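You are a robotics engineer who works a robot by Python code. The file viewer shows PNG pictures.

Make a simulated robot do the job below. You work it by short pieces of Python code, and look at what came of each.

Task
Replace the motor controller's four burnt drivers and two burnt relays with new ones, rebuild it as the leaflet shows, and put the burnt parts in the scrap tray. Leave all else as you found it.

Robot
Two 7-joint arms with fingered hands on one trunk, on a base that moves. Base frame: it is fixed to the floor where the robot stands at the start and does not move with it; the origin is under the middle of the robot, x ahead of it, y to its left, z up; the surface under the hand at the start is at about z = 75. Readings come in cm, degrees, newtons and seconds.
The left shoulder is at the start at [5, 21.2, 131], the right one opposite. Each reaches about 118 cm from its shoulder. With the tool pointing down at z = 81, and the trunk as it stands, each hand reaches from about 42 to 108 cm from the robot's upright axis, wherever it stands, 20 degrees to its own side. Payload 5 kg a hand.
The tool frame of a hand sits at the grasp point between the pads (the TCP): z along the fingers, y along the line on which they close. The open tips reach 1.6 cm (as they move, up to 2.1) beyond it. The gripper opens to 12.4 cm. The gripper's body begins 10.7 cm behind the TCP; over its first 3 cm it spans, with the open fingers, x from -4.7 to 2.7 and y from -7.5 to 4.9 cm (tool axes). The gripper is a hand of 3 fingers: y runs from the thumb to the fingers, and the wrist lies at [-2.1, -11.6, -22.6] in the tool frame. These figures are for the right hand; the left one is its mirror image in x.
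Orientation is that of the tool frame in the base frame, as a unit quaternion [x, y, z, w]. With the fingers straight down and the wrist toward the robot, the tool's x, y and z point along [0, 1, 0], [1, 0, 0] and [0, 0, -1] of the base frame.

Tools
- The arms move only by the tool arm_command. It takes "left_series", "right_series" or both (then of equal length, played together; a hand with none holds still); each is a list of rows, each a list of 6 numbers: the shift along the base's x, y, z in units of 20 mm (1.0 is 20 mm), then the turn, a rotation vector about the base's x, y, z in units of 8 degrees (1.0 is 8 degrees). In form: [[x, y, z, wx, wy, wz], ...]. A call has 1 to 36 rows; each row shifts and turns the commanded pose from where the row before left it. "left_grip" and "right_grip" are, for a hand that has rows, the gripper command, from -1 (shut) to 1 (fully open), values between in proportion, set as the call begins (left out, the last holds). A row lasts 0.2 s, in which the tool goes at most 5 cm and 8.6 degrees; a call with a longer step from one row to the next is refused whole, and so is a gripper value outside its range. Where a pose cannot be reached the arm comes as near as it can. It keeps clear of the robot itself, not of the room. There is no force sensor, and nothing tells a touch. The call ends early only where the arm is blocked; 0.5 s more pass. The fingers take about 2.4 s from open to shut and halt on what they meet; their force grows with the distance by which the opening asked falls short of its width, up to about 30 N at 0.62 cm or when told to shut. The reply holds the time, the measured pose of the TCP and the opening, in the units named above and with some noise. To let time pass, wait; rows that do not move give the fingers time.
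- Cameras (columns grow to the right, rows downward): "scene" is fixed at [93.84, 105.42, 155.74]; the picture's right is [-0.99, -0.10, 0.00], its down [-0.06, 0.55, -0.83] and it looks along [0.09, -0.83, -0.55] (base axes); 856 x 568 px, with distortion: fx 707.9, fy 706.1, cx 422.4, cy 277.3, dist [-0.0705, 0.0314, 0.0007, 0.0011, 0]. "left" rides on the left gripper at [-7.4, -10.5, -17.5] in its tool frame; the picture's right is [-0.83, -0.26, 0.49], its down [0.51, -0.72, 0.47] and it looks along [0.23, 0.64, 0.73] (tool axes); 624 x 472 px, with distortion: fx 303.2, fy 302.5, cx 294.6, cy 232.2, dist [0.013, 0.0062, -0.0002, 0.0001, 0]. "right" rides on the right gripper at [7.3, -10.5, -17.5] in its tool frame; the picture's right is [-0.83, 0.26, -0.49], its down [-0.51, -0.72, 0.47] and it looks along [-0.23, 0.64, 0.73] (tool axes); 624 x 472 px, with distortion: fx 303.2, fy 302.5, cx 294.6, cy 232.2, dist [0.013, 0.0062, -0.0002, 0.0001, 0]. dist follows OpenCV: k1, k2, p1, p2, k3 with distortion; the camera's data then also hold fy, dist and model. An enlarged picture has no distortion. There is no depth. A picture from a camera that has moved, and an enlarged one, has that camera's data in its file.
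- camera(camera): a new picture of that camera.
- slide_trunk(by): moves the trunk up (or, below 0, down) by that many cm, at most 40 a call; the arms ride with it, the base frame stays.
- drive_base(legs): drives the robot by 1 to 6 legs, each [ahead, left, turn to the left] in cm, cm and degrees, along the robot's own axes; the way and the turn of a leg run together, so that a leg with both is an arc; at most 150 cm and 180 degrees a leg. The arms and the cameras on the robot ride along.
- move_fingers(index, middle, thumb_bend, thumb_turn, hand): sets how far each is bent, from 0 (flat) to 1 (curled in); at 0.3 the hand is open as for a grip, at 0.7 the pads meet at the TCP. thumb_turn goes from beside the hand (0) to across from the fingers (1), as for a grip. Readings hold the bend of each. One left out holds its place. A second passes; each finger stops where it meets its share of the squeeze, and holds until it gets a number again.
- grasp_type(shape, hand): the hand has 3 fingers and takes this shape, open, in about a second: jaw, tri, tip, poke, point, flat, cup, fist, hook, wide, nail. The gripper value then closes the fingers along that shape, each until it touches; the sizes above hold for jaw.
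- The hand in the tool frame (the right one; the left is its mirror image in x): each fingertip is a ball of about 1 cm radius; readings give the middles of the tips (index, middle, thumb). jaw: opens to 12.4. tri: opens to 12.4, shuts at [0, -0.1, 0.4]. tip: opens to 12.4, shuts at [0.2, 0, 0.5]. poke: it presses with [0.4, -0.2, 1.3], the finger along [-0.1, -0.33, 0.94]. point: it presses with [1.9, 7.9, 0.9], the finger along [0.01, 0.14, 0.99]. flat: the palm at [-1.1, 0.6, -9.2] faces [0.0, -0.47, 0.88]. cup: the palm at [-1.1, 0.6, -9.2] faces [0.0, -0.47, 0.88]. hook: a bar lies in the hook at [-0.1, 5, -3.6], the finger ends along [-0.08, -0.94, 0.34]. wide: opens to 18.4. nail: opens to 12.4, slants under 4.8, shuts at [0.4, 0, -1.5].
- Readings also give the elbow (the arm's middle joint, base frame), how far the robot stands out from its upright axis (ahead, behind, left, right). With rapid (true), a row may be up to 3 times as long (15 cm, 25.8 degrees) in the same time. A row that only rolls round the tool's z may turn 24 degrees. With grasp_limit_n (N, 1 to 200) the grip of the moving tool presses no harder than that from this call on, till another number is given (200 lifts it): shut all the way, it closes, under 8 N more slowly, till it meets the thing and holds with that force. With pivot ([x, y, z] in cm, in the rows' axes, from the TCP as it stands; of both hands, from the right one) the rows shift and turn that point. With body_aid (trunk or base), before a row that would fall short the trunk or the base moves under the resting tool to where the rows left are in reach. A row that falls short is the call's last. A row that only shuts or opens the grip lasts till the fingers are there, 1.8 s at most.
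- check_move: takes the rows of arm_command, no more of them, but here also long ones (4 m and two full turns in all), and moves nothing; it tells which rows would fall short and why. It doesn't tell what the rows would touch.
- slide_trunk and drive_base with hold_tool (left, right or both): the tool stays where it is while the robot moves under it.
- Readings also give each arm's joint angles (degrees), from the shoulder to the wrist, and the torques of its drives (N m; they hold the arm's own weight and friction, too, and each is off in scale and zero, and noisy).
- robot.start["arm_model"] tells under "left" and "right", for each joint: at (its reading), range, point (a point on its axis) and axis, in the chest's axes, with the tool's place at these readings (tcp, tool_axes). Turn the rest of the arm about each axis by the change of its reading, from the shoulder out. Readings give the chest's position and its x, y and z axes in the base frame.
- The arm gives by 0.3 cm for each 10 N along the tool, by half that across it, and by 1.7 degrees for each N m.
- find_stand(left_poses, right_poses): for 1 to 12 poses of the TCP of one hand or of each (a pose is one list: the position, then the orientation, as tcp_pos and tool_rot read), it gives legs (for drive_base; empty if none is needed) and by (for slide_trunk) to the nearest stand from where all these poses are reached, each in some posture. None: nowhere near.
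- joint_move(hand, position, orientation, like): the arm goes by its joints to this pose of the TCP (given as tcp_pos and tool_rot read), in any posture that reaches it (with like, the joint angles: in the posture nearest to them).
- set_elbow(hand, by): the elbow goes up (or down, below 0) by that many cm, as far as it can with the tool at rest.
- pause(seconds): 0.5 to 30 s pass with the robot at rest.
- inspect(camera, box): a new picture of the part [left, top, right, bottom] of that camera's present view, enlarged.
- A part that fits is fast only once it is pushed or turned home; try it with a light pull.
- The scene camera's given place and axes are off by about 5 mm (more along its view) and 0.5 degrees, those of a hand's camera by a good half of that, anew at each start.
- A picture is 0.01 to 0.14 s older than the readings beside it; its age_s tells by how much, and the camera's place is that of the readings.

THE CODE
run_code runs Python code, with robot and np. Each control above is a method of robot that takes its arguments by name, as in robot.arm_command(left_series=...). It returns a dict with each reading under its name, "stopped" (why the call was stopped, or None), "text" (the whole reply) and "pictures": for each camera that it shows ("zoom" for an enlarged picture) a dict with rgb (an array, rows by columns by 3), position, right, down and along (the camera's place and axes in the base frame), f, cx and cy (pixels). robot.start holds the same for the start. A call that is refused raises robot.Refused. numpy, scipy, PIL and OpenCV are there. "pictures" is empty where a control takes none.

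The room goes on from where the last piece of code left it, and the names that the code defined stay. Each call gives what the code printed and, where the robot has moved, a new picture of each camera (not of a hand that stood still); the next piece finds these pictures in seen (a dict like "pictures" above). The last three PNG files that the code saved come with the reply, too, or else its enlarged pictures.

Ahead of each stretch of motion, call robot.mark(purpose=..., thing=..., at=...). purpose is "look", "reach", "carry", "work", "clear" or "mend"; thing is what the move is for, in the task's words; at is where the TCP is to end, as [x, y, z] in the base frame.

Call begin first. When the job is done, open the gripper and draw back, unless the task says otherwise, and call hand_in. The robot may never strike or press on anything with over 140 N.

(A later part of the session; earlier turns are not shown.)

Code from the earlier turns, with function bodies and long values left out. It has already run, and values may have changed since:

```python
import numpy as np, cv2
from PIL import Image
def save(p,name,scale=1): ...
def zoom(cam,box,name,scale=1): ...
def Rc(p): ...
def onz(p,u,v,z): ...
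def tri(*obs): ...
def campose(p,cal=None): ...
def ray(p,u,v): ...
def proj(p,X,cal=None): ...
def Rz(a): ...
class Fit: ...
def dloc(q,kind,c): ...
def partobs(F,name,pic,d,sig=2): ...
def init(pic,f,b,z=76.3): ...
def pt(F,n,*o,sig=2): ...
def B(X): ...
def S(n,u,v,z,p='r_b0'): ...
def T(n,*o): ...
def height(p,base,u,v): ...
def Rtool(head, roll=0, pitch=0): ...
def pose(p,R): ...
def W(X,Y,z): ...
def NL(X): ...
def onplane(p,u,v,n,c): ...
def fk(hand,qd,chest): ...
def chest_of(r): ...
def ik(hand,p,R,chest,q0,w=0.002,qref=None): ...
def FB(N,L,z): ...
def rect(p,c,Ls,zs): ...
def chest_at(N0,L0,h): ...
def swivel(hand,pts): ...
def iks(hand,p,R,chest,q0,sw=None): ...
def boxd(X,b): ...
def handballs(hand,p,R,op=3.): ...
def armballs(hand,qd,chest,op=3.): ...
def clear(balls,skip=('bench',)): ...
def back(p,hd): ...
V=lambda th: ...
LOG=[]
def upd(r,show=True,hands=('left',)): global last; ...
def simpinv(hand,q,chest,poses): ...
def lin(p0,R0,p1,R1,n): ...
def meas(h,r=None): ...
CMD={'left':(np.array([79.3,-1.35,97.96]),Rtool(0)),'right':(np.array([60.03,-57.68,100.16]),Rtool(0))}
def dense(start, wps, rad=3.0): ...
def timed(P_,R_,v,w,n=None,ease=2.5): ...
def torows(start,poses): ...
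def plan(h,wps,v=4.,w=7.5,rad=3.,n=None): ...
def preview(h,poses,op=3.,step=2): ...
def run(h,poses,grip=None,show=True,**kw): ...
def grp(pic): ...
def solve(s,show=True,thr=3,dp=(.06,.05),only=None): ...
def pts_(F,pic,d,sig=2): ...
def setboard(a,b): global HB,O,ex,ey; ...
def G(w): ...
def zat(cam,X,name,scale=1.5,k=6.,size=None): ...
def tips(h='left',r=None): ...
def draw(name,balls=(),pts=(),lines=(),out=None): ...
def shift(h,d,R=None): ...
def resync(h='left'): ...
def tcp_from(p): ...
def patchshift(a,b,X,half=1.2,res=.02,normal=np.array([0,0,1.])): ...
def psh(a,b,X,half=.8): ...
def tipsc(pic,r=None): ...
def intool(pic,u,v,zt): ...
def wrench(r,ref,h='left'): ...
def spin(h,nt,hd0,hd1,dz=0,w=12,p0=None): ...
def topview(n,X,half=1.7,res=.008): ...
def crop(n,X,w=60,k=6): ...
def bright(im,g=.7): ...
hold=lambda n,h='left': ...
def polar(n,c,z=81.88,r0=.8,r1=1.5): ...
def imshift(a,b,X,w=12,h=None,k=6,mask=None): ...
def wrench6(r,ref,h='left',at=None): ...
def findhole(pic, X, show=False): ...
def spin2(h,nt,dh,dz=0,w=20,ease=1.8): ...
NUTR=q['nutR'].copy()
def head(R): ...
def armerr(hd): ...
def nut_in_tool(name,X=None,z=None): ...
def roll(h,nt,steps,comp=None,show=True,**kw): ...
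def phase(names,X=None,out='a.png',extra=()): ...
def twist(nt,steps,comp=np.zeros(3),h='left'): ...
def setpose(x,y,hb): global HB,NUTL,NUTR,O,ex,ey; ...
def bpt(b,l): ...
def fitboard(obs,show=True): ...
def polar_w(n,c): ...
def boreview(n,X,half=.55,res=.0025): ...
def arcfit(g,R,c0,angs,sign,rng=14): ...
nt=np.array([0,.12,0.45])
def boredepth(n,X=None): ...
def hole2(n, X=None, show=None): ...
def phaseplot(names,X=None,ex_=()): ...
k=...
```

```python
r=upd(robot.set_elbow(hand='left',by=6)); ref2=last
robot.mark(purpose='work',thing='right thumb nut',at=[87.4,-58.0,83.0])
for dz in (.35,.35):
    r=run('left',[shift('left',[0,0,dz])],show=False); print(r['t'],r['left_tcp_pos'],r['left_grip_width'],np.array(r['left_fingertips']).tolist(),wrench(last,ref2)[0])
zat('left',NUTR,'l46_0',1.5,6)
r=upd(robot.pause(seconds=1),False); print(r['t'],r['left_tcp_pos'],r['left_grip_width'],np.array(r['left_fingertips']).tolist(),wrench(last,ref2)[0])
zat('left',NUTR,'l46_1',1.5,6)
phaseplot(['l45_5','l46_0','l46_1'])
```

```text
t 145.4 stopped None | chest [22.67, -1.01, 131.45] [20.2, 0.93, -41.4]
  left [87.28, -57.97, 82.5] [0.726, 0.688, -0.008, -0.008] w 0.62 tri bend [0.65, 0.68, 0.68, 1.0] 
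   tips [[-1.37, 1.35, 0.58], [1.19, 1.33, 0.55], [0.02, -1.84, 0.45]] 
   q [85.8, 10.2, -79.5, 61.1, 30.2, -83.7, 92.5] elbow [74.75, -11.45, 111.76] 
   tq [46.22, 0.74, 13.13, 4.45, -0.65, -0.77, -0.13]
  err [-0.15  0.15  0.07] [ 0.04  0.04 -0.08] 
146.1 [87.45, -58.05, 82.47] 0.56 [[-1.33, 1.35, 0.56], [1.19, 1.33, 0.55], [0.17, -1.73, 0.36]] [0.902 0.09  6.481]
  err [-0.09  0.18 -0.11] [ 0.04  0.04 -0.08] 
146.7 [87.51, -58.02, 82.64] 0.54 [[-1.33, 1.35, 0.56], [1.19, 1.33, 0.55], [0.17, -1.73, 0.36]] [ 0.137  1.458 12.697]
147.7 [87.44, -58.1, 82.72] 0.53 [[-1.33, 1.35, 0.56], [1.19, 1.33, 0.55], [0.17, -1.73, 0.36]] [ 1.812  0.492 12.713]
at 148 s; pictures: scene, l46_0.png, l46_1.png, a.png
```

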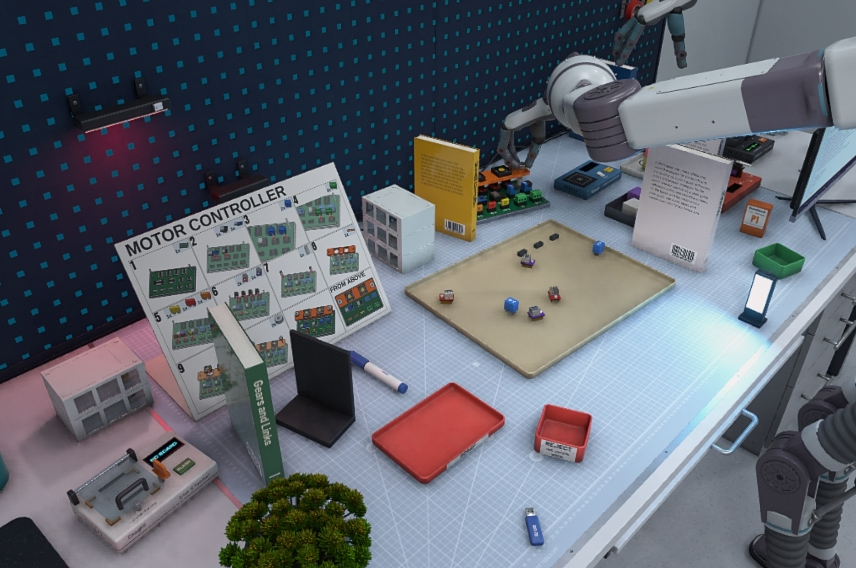

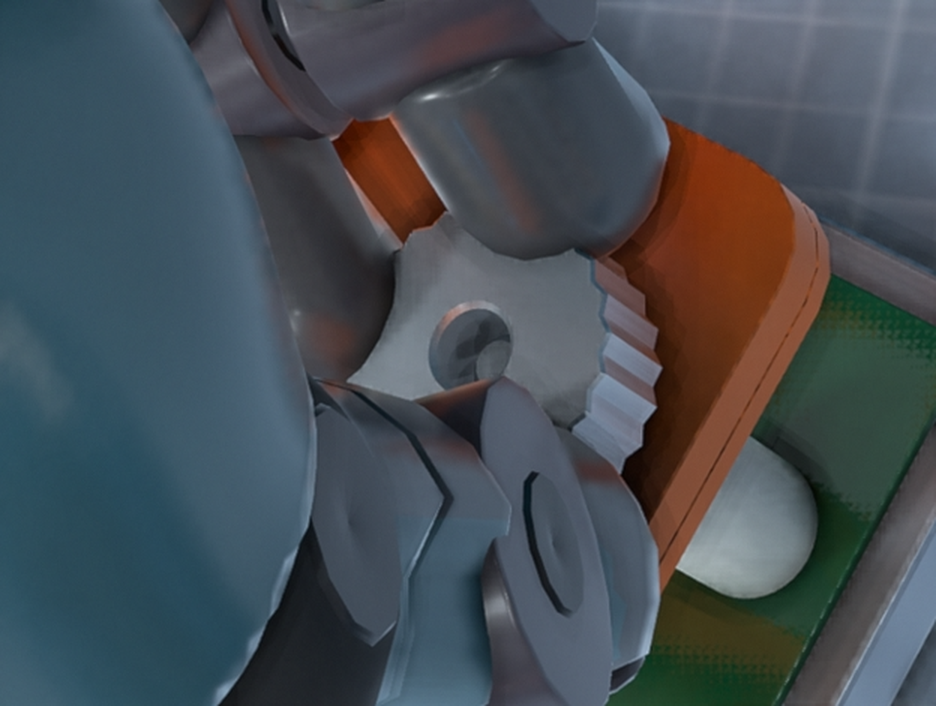

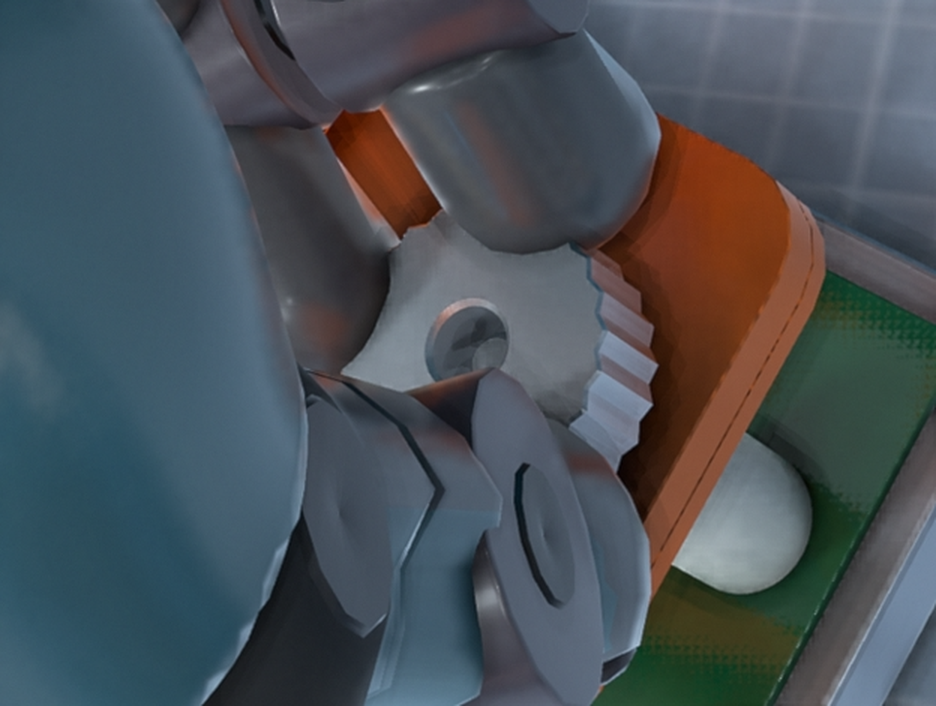

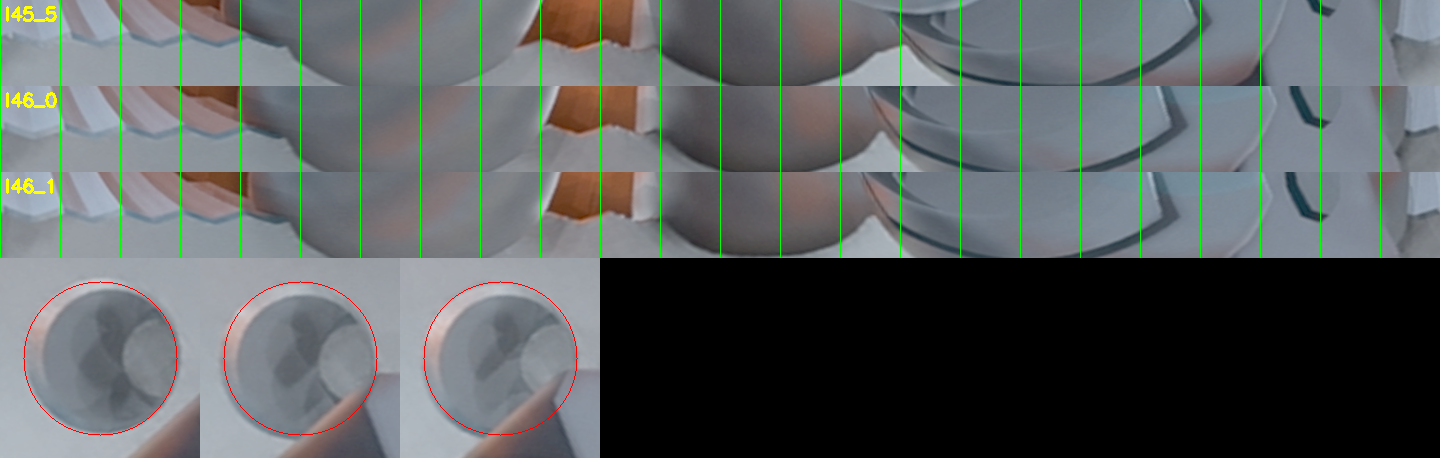

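```python
for k,a in enumerate([5,5,7,7.]):
    r=run('left',twist(nt,[a],comp=[-.002*a,.002*a,0]),show=False); print(r['t'],r['left_tcp_pos'],r['left_grip_width'],np.array(r['left_fingertips']).tolist(),wrench(last,ref2)[0],r['left_joint torques'][4:])
    zat('left',NUTR,'l47_%d'%k,1.5,6)
phaseplot(['l46_1']+['l47_%d'%j for j in range(k+1)],ex_=['l47_0','l47_2','l47_3'])
```

```text
err [-0.15  0.28  0.06] [-0.06  0.2  -0.22] 
148.2 [87.44, -57.92, 82.81] 0.53 [[-1.33, 1.35, 0.56], [1.2, 1.47, 0.6], [0.17, -1.73, 0.36]] [ 1.002 -0.447 10.267] [-2.11, -0.69, 0.13]
  err [-0.23  0.17  0.15] [-0.07 -0.04 -0.19] 
148.9 [87.35, -58.03, 82.9] 0.56 [[-1.3, 1.27, 0.59], [1.2, 1.47, 0.6], [0.12, -1.71, 0.44]] [-2.46   0.888  6.602] [-0.98, -1.03, -0.09]
  err [-0.23  0.18  0.14] [-0.32  0.09 -0.03] 
149.5 [87.34, -58.01, 82.89] 0.56 [[-1.3, 1.27, 0.59], [1.2, 1.47, 0.6], [0.12, -1.71, 0.44]] [-1.386 -0.08   5.361] [-1.09, -0.81, -0.08]
  err [-0.24  0.18  0.18] [-0.11 -0.12  0.1 ] 
150.1 [87.32, -58.01, 82.93] 0.56 [[-1.3, 1.27, 0.59], [1.21, 1.37, 0.49], [0.12, -1.62, 0.42]] [-1.783 -0.163  7.057] [-1.18, -0.96, 0.05]
at 150 s; pictures: scene, left, l47_2.png, l47_3.png, a.png
```

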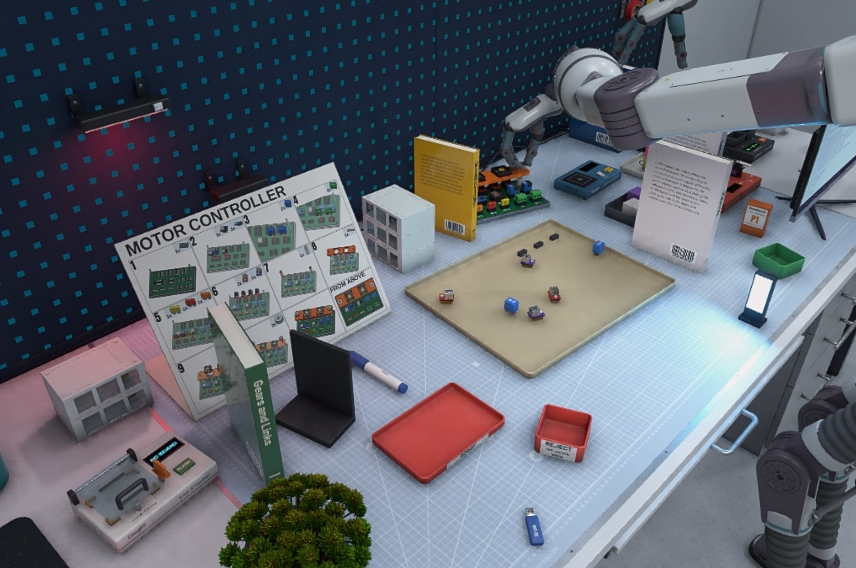

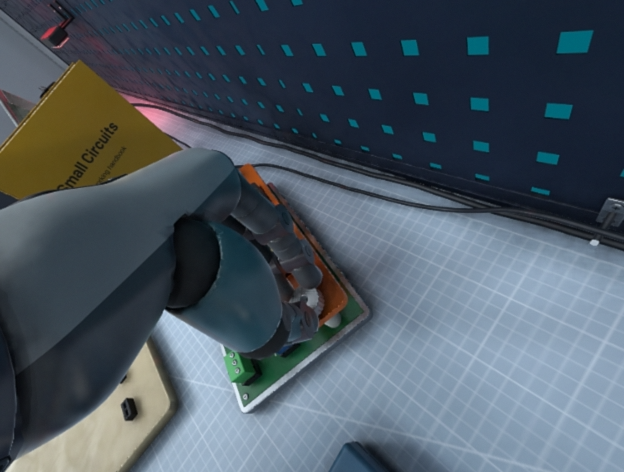

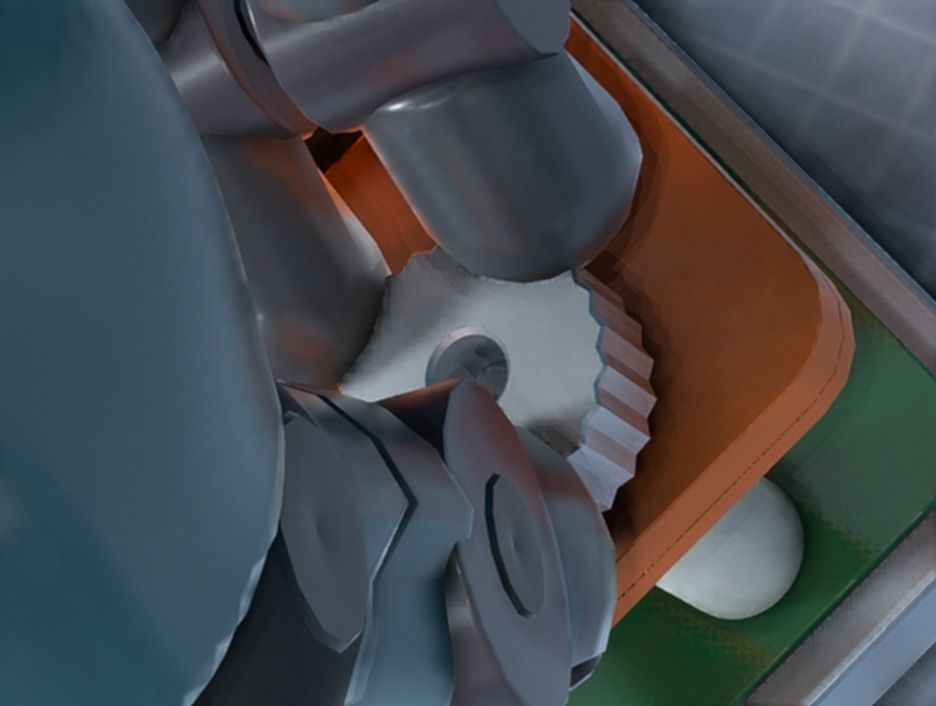

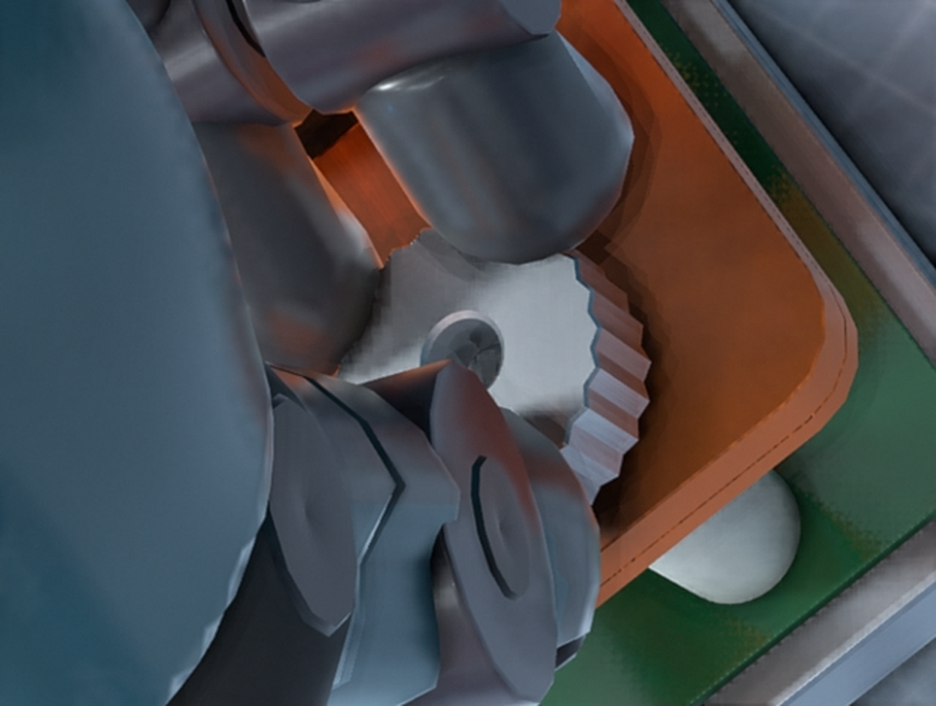

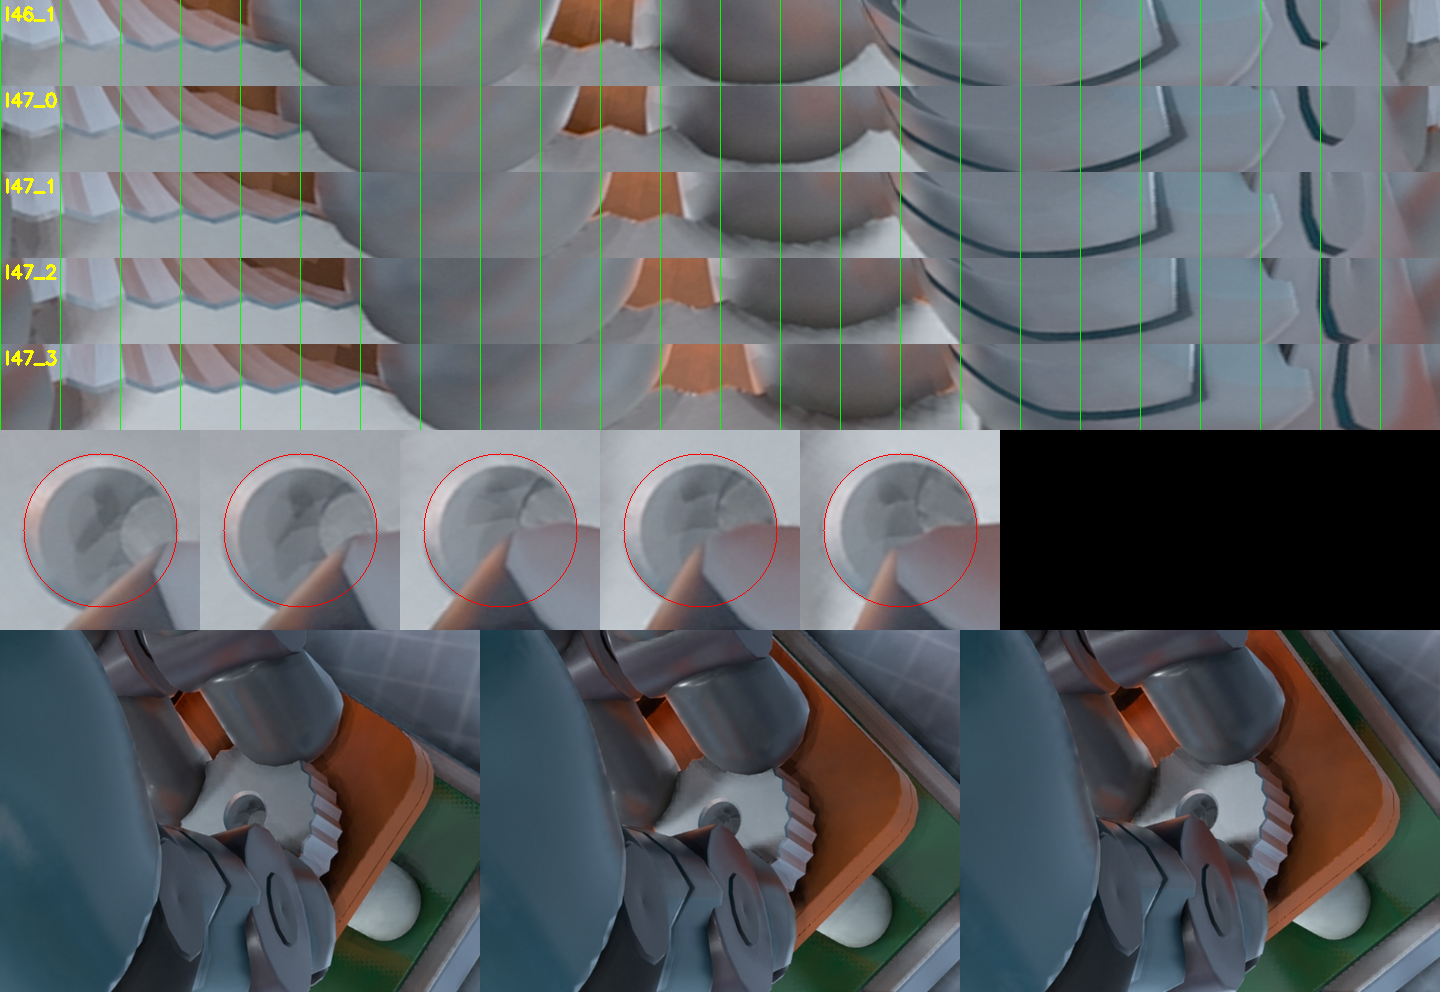

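```python
robot.mark(purpose='reach',thing='right thumb nut',at=[87.8,-58.1,85.0])
p0,R0=CMD['left']
poses=[CMD['left']]*2+plan('left',[(p0+[0,0,1.5],Rz(-10)@R0),(np.array([88.0,-58.25,85.0]),Rtool(-105,0,1))],v=1.5,w=8.4,rad=1.)
preview('left',poses)
r=run('left',poses,grip=G(3.6),show=False)
r=upd(robot.grasp_type(shape='tip',hand='left'))
t=nut_in_tool('l48_a'); zat('left',NUTR,'l48_z',1.5,6); Image.fromarray(boredepth('l48_z')).save('b.png')
```

```text
rows 19 min clearance (np.float64(6.0), 'wbook') at row 0 final q [ 88.  18. -76.  53.  91. -53. -39.] elbow [ 64.16   45.436 114.449] min j4 48 max|j6| 94
  err [-0.18  0.14 -0.01] [-0.17  0.15 -0.06] 
t 156.3 stopped None | chest [22.78, -1.04, 131.51] [20.2, 0.93, -41.4]
  left [87.83, -58.11, 85.0] [0.991, -0.13, 0.0, -0.008] w 11.12 tip bend [0.31, 0.9, 0.34, 0.97] 
   tips [[-0.13, 7.04, 0.32], [1.44, -0.37, -5.25], [-0.02, -7.08, 0.22]] 
   q [87.9, 18.2, -74.9, 53.8, 89.8, -53.2, -37.8] elbow [78.26, -6.1, 113.99] 
   tq [54.13, 2.38, 16.12, 5.99, 0.48, -0.17, -0.06]
l48_a nut in tool [-0.2   0.31  3.19] tcp [ 87.87 -58.03  85.1 ]
l48_z rise cm 0.0
at 156 s; pictures: scene, left, l48_a.png, l48_z.png, b.png
```

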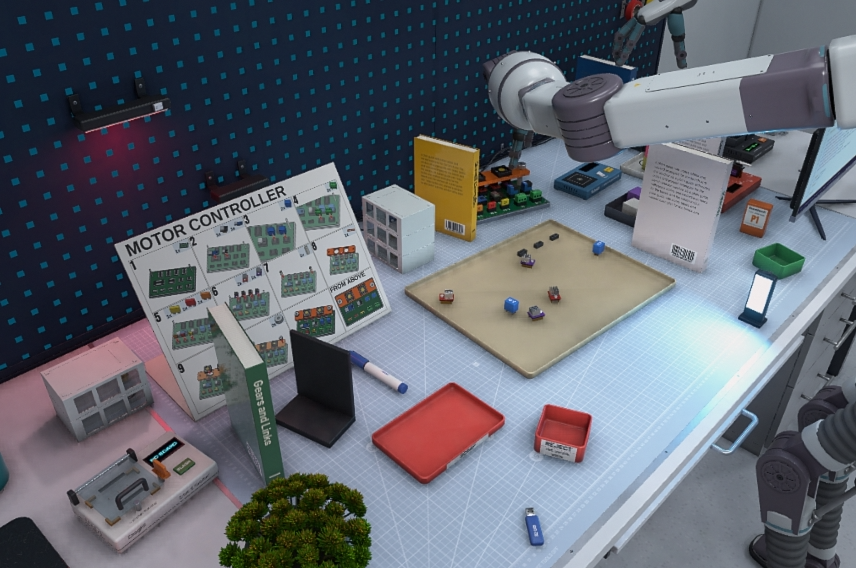

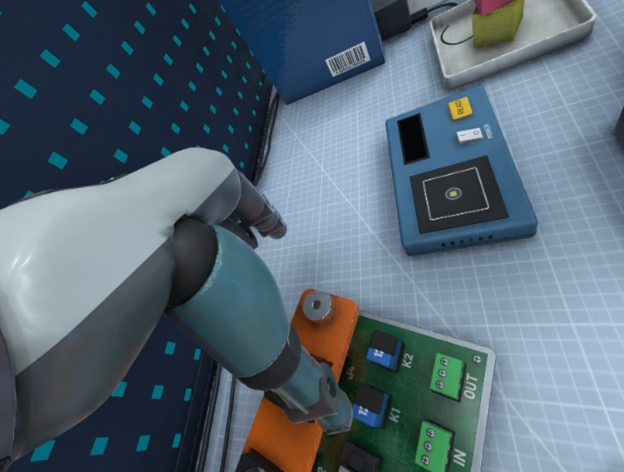

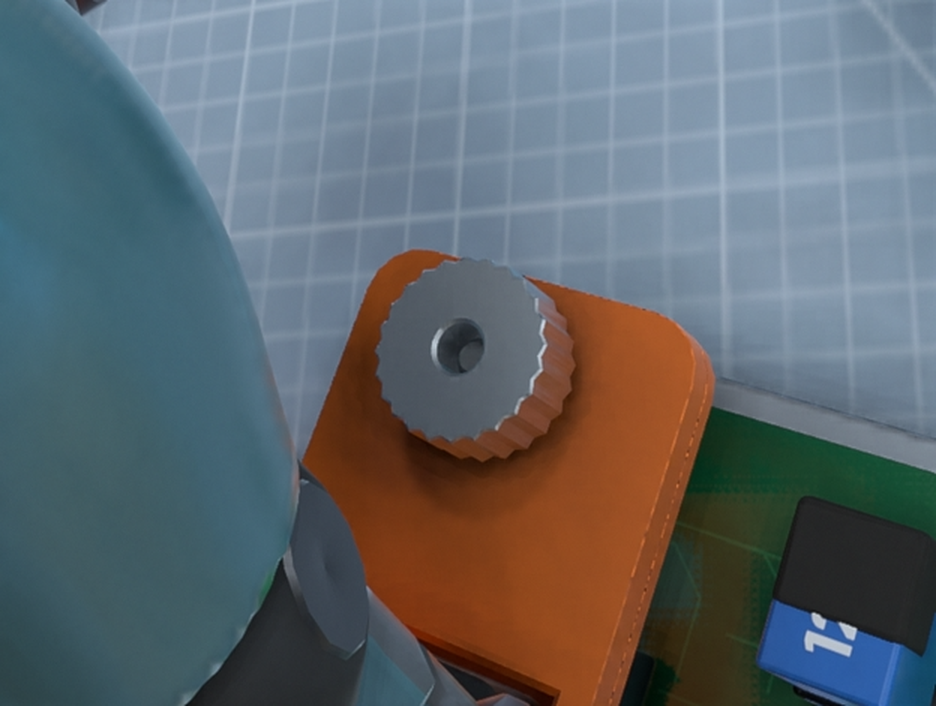

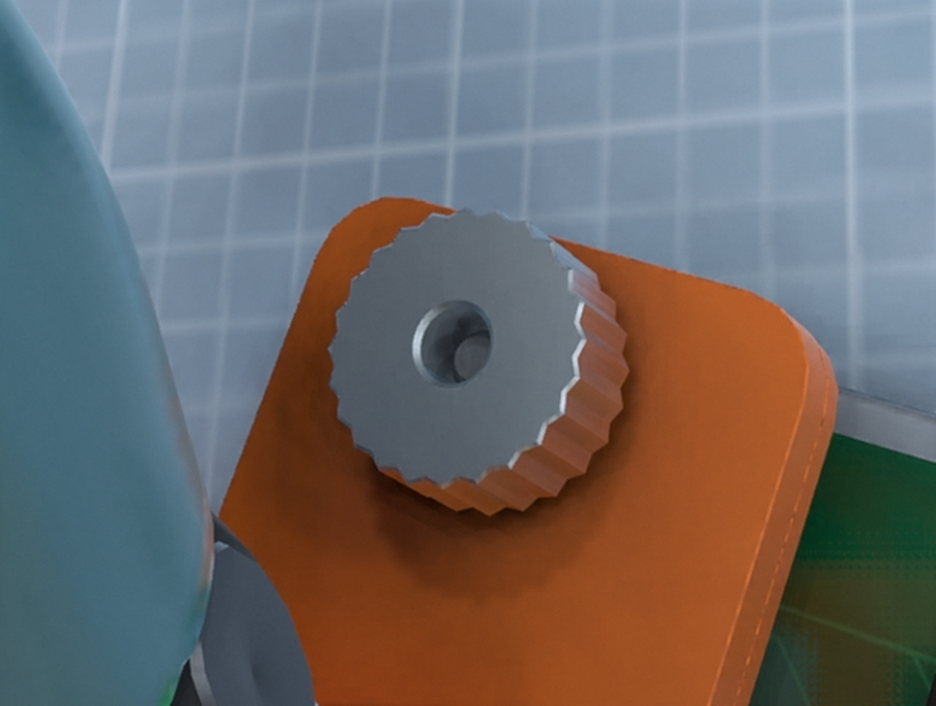

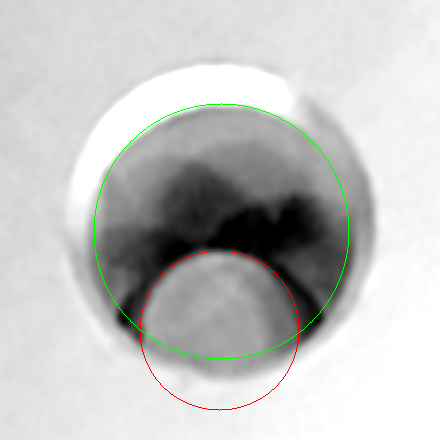

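```python
R1=Rtool(-105,0,1); a=np.array([87.92,-58.35,82.1])
robot.mark(purpose='reach',thing='right thumb nut',at=[87.7,-58.1,82.3])
poses=plan('left',[(a+[0,0,2.2],R1)],n=7); 
poses+= [(a+[0,0,z],R1) for z in (1.5,.8,.3,0)]
r=run('left',poses,grip=G(3.3))
ref=last; t=nut_in_tool('l49_a'); zat('right',NUTR,'r49_a',1.5,6)
```

```text
t 160.9 stopped None | chest [22.81, -1.03, 131.62] [20.21, 0.93, -41.4]
  left [87.6, -58.16, 82.27] [0.992, -0.129, 0.001, -0.007] w 3.5 tip bend [0.59, 0.93, 0.59, 1.0] 
   tips [[-0.09, 2.57, 0.49], [1.25, -0.39, -5.71], [-0.01, -2.83, 0.37]] 
   q [86.6, 16.9, -75.8, 50.7, 91.0, -51.4, -40.3] elbow [77.56, -7.01, 112.95] 
   tq [53.29, 2.55, 14.99, 6.27, 0.36, -0.24, 0.03]
  err [-0.32  0.19  0.17] [-0.19  0.04  0.18] 
l49_a nut in tool [-0.15  0.1   0.42] tcp [ 87.76 -58.09  82.32]
at 161 s; pictures: scene, left, l49_a.png, r49_a.png
```

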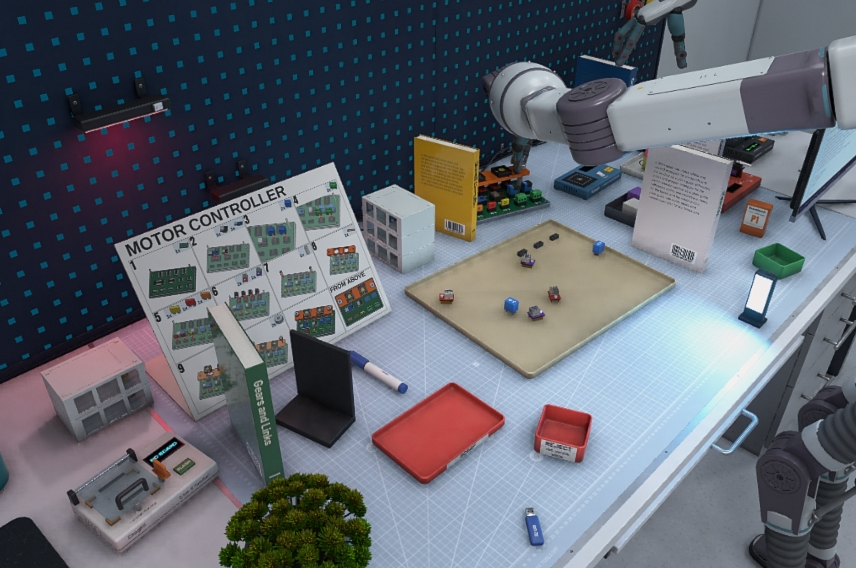

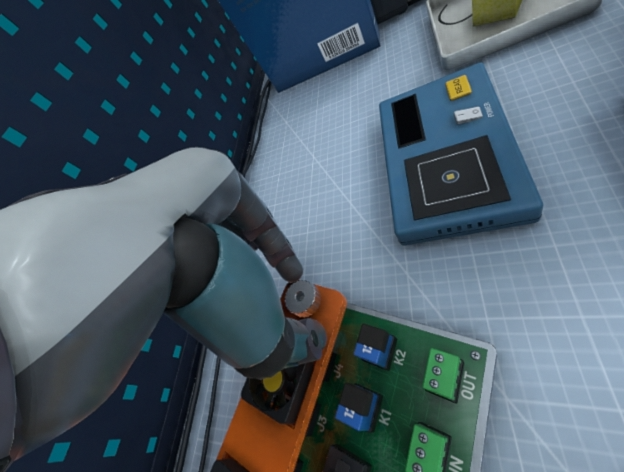

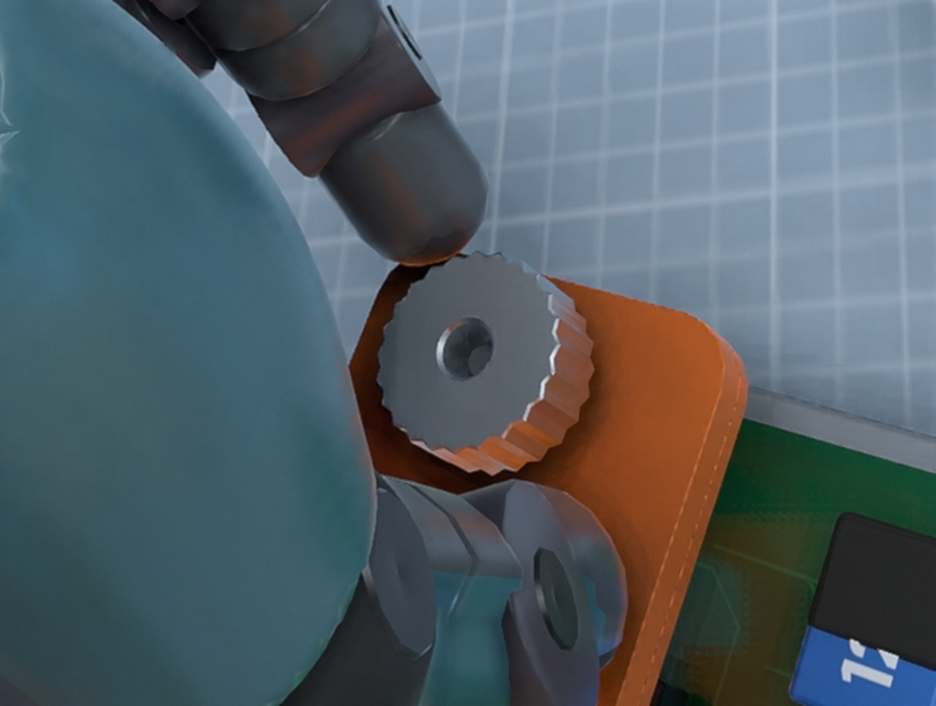

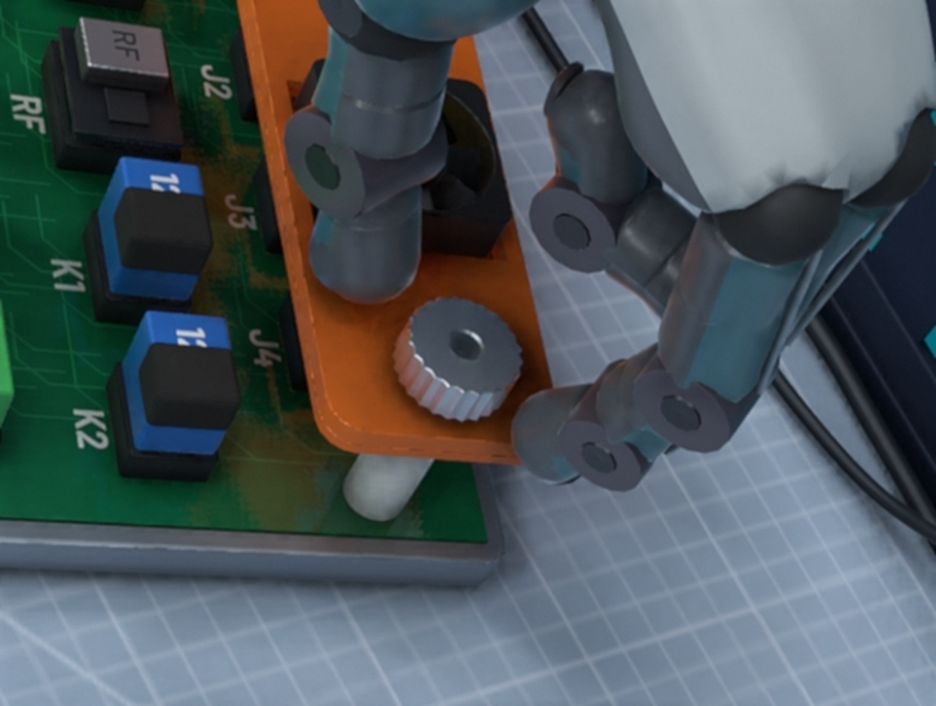

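```python
robot.mark(purpose='work',thing='right thumb nut',at=[87.65,-58.1,82.2])
r=run('left',[shift('left',[-.03,0,-.15])]*7,grip=-1,grasp_limit_n=10)
print(wrench(last,ref)[0]); zat('left',NUTR,'l50_0',1.5,6)
nt=np.array([-.1,0,.45])
for k in range(1,7):
    r=run('left',twist(nt,[5.],comp=[.005,.0,0]),show=False); print(r['t'],r['left_tcp_pos'],r['left_grip_width'],np.array(r['left_fingertips']).tolist(),wrench(last,ref)[0])
    zat('left',NUTR,'l50_%d'%k,1.5,6)
    if abs(r['left_fingertips'][2][0])>.6: break
phaseplot(['l49_a']+['l50_%d'%j for j in range(k+1)],ex_=['l50_0','l50_2','l50_%d'%k])
```

```text
t 162.7 stopped None | chest [22.73, -0.86, 131.72] [20.2, 0.93, -41.3]
  left [87.74, -58.0, 82.46] [0.992, -0.129, 0.002, -0.008] w 2.3 tip bend [0.59, 0.93, 0.66, 1.0] 
   tips [[-0.17, 2.64, 0.44], [1.25, -0.39, -5.71], [0.0, -1.63, 0.41]] 
   q [86.7, 16.9, -75.8, 50.7, 90.9, -51.5, -40.2] elbow [77.56, -7.01, 112.95] 
   tq [48.91, -0.12, 13.41, 6.31, 0.47, 0.05, -0.05]
  err [-0.15  0.35  0.51] [-0.09 -0.09  0.18] 
[-1.036 -3.948 -5.974]
  err [-0.34  0.35  0.53] [-0.17  0.33 -0.21] 
164.0 [87.56, -57.99, 82.48] 1.96 [[-0.13, 1.87, 0.42], [1.21, -0.37, -6.83], [0.1, -1.46, 0.29]] [-0.076 -5.203 -6.406]
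  err [-0.39  0.36  0.52] [ 0.04  0.27 -0.27] 
164.9 [87.51, -57.97, 82.47] 1.93 [[-0.13, 1.87, 0.42], [1.15, -0.34, -7.11], [0.1, -1.46, 0.29]] [ 1.066 -6.2   -6.742]
  err [-0.35  0.33  0.54] [-0.31  0.23  0.  ] 
165.6 [87.56, -57.99, 82.49] 1.95 [[-0.13, 1.87, 0.42], [1.15, -0.34, -7.11], [0.1, -1.46, 0.29]] [ 1.497 -6.238 -6.036]
  err [-0.43  0.32  0.41] [-0.11  0.53 -0.18] 
166.4 [87.49, -58.0, 82.36] 1.95 [[-0.28, 1.77, 0.45], [1.15, -0.34, -7.11], [0.1, -1.46, 0.29]] [ 3.617 -7.176 -7.475]
  err [-0.36  0.36  0.44] [ 0.01  0.26 -0.48] 
167.0 [87.56, -57.95, 82.39] 1.95 [[-0.28, 1.77, 0.45], [1.15, -0.34, -7.11], [0.1, -1.46, 0.29]] [ 3.561 -7.842 -6.328]
  err [-0.08  0.31  0.35] [-0.21  0.18  0.29] 
167.7 [87.84, -57.99, 82.3] 1.93 [[-0.28, 1.77, 0.45], [1.15, -0.34, -7.11], [0.1, -1.46, 0.29]] [ 1.096 -8.175 -7.327]
at 168 s; pictures: scene, left, l50_5.png, l50_6.png, a.png
```

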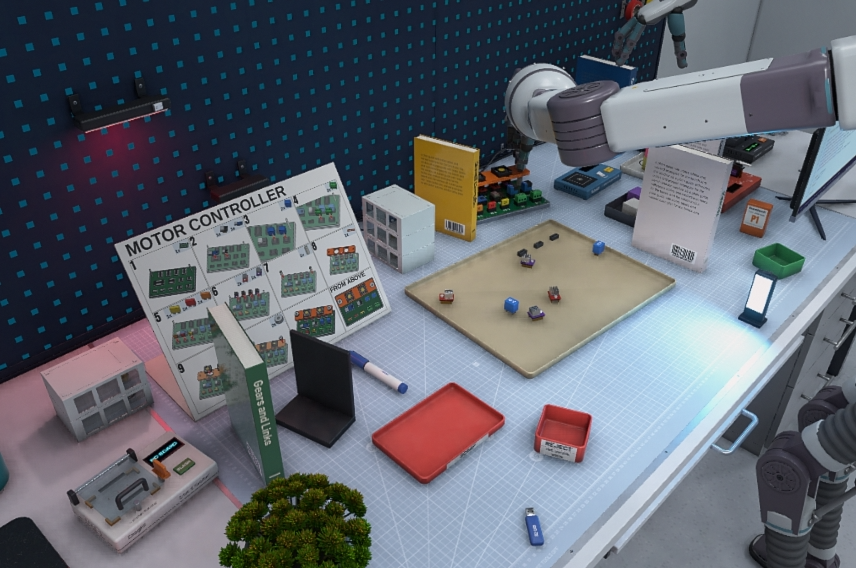

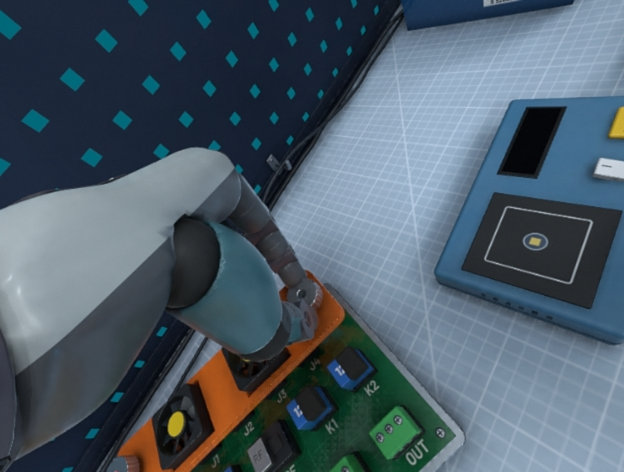

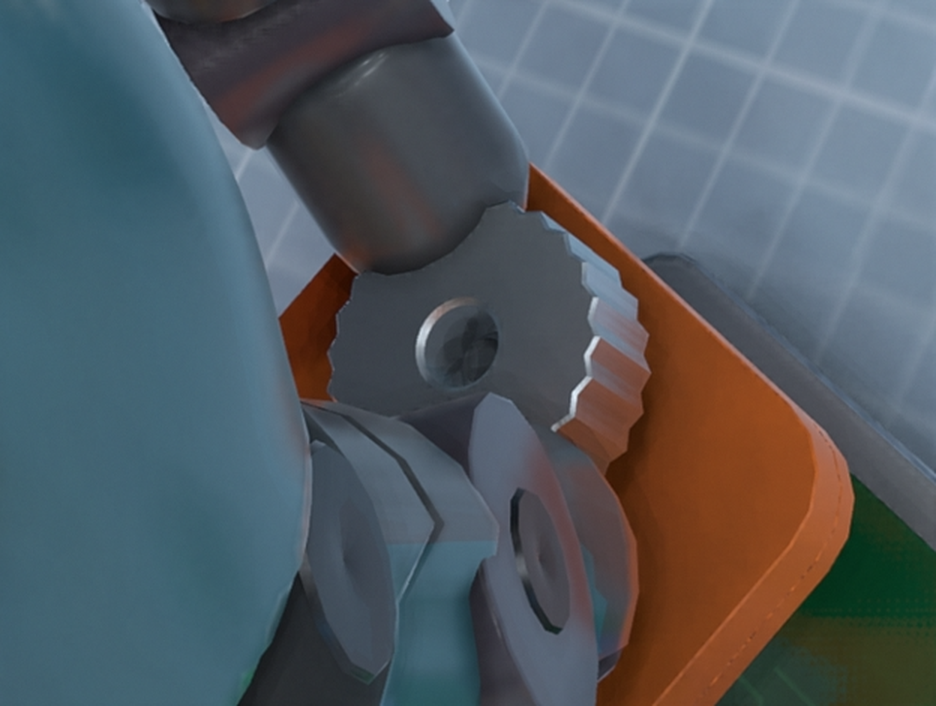

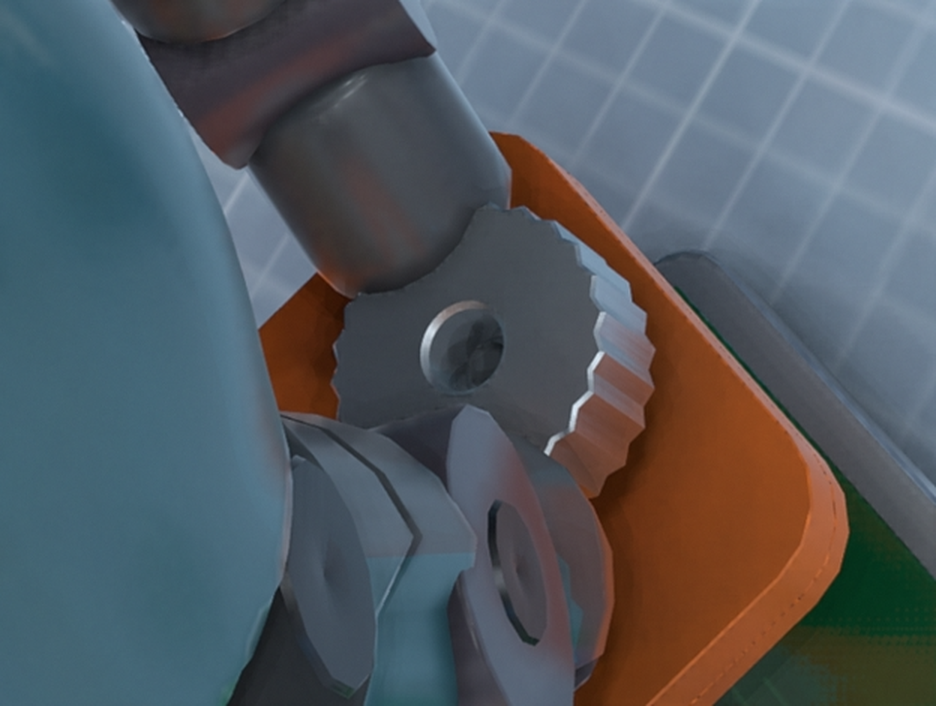

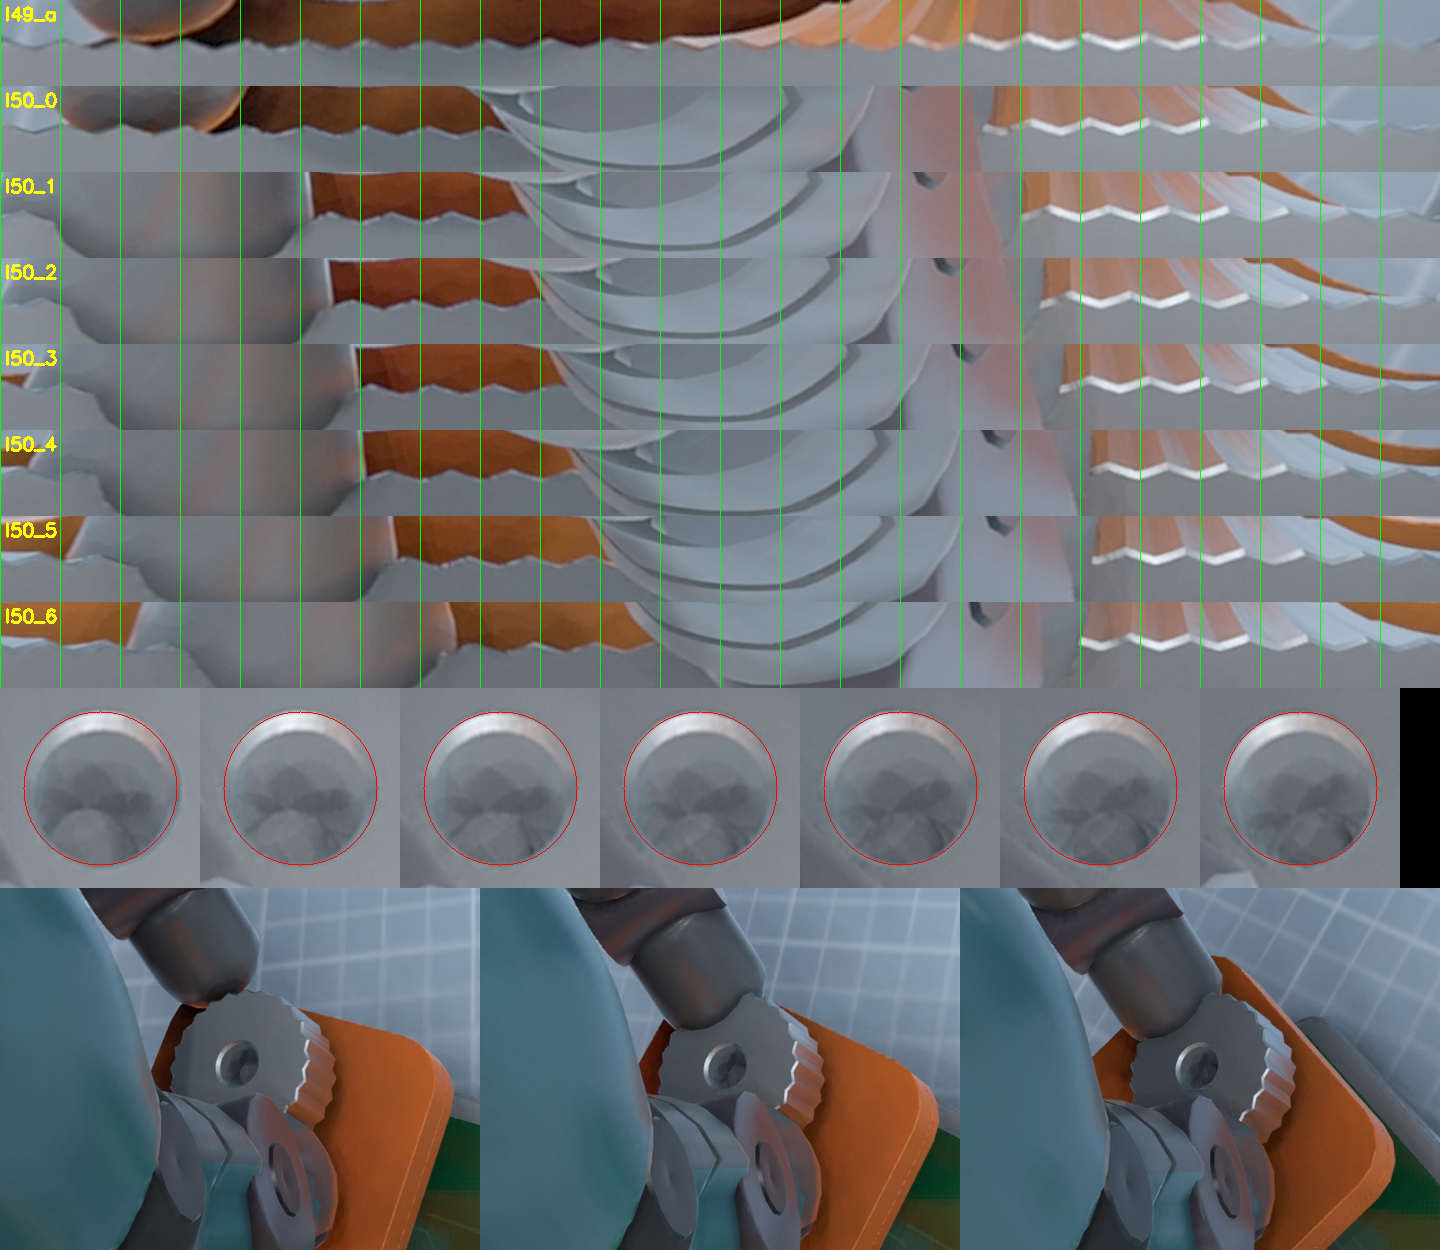

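```python
for k in range(5):
    poses=twist(nt,[6,8,6.],comp=[-.05,.03,.3] if k==0 else [-.02,.03,0])
    r=run('left',poses,show=False); print(r['t'],r['left_tcp_pos'],r['left_grip_width'],np.array(r['left_fingertips']).tolist(),r['left_elbow'])
    zat('left',NUTR,'l51_%d'%k,1.5,6); p,R=tcp_from('l51_%d'%k); print('   nut in tool',np.round(R.T@(hole2('l51_%d'%k)-p),2))
    if abs(r['left_fingertips'][2][0])>.5 or r['left_grip_width']<1.3: break
phaseplot(['l50_6']+['l51_%d'%j for j in range(k+1)],ex_=['l51_0','l51_%d'%(k//2),'l51_%d'%k])
```

```text
err [-0.    0.63  0.13] [ 0.03  0.17 -0.09] 
168.9 [87.86, -57.61, 82.38] 1.9 [[-0.28, 1.77, 0.45], [1.15, -0.34, -7.11], [0.47, -1.42, 0.22]] [79.21, -4.1, 113.72]
   nut in tool [-0.47  0.21  0.45]
  err [0.05 0.51 0.04] [-0.17 -0.1   0.18] 
170.0 [87.87, -57.67, 82.29] 1.39 [[-0.3, 1.6, 0.42], [1.15, -0.34, -7.11], [0.79, -1.16, 0.18]] [78.36, -5.99, 112.7]
   nut in tool [-0.59  0.05  0.49]
at 170 s; pictures: scene, left, l51_0.png, l51_1.png, a.png
```

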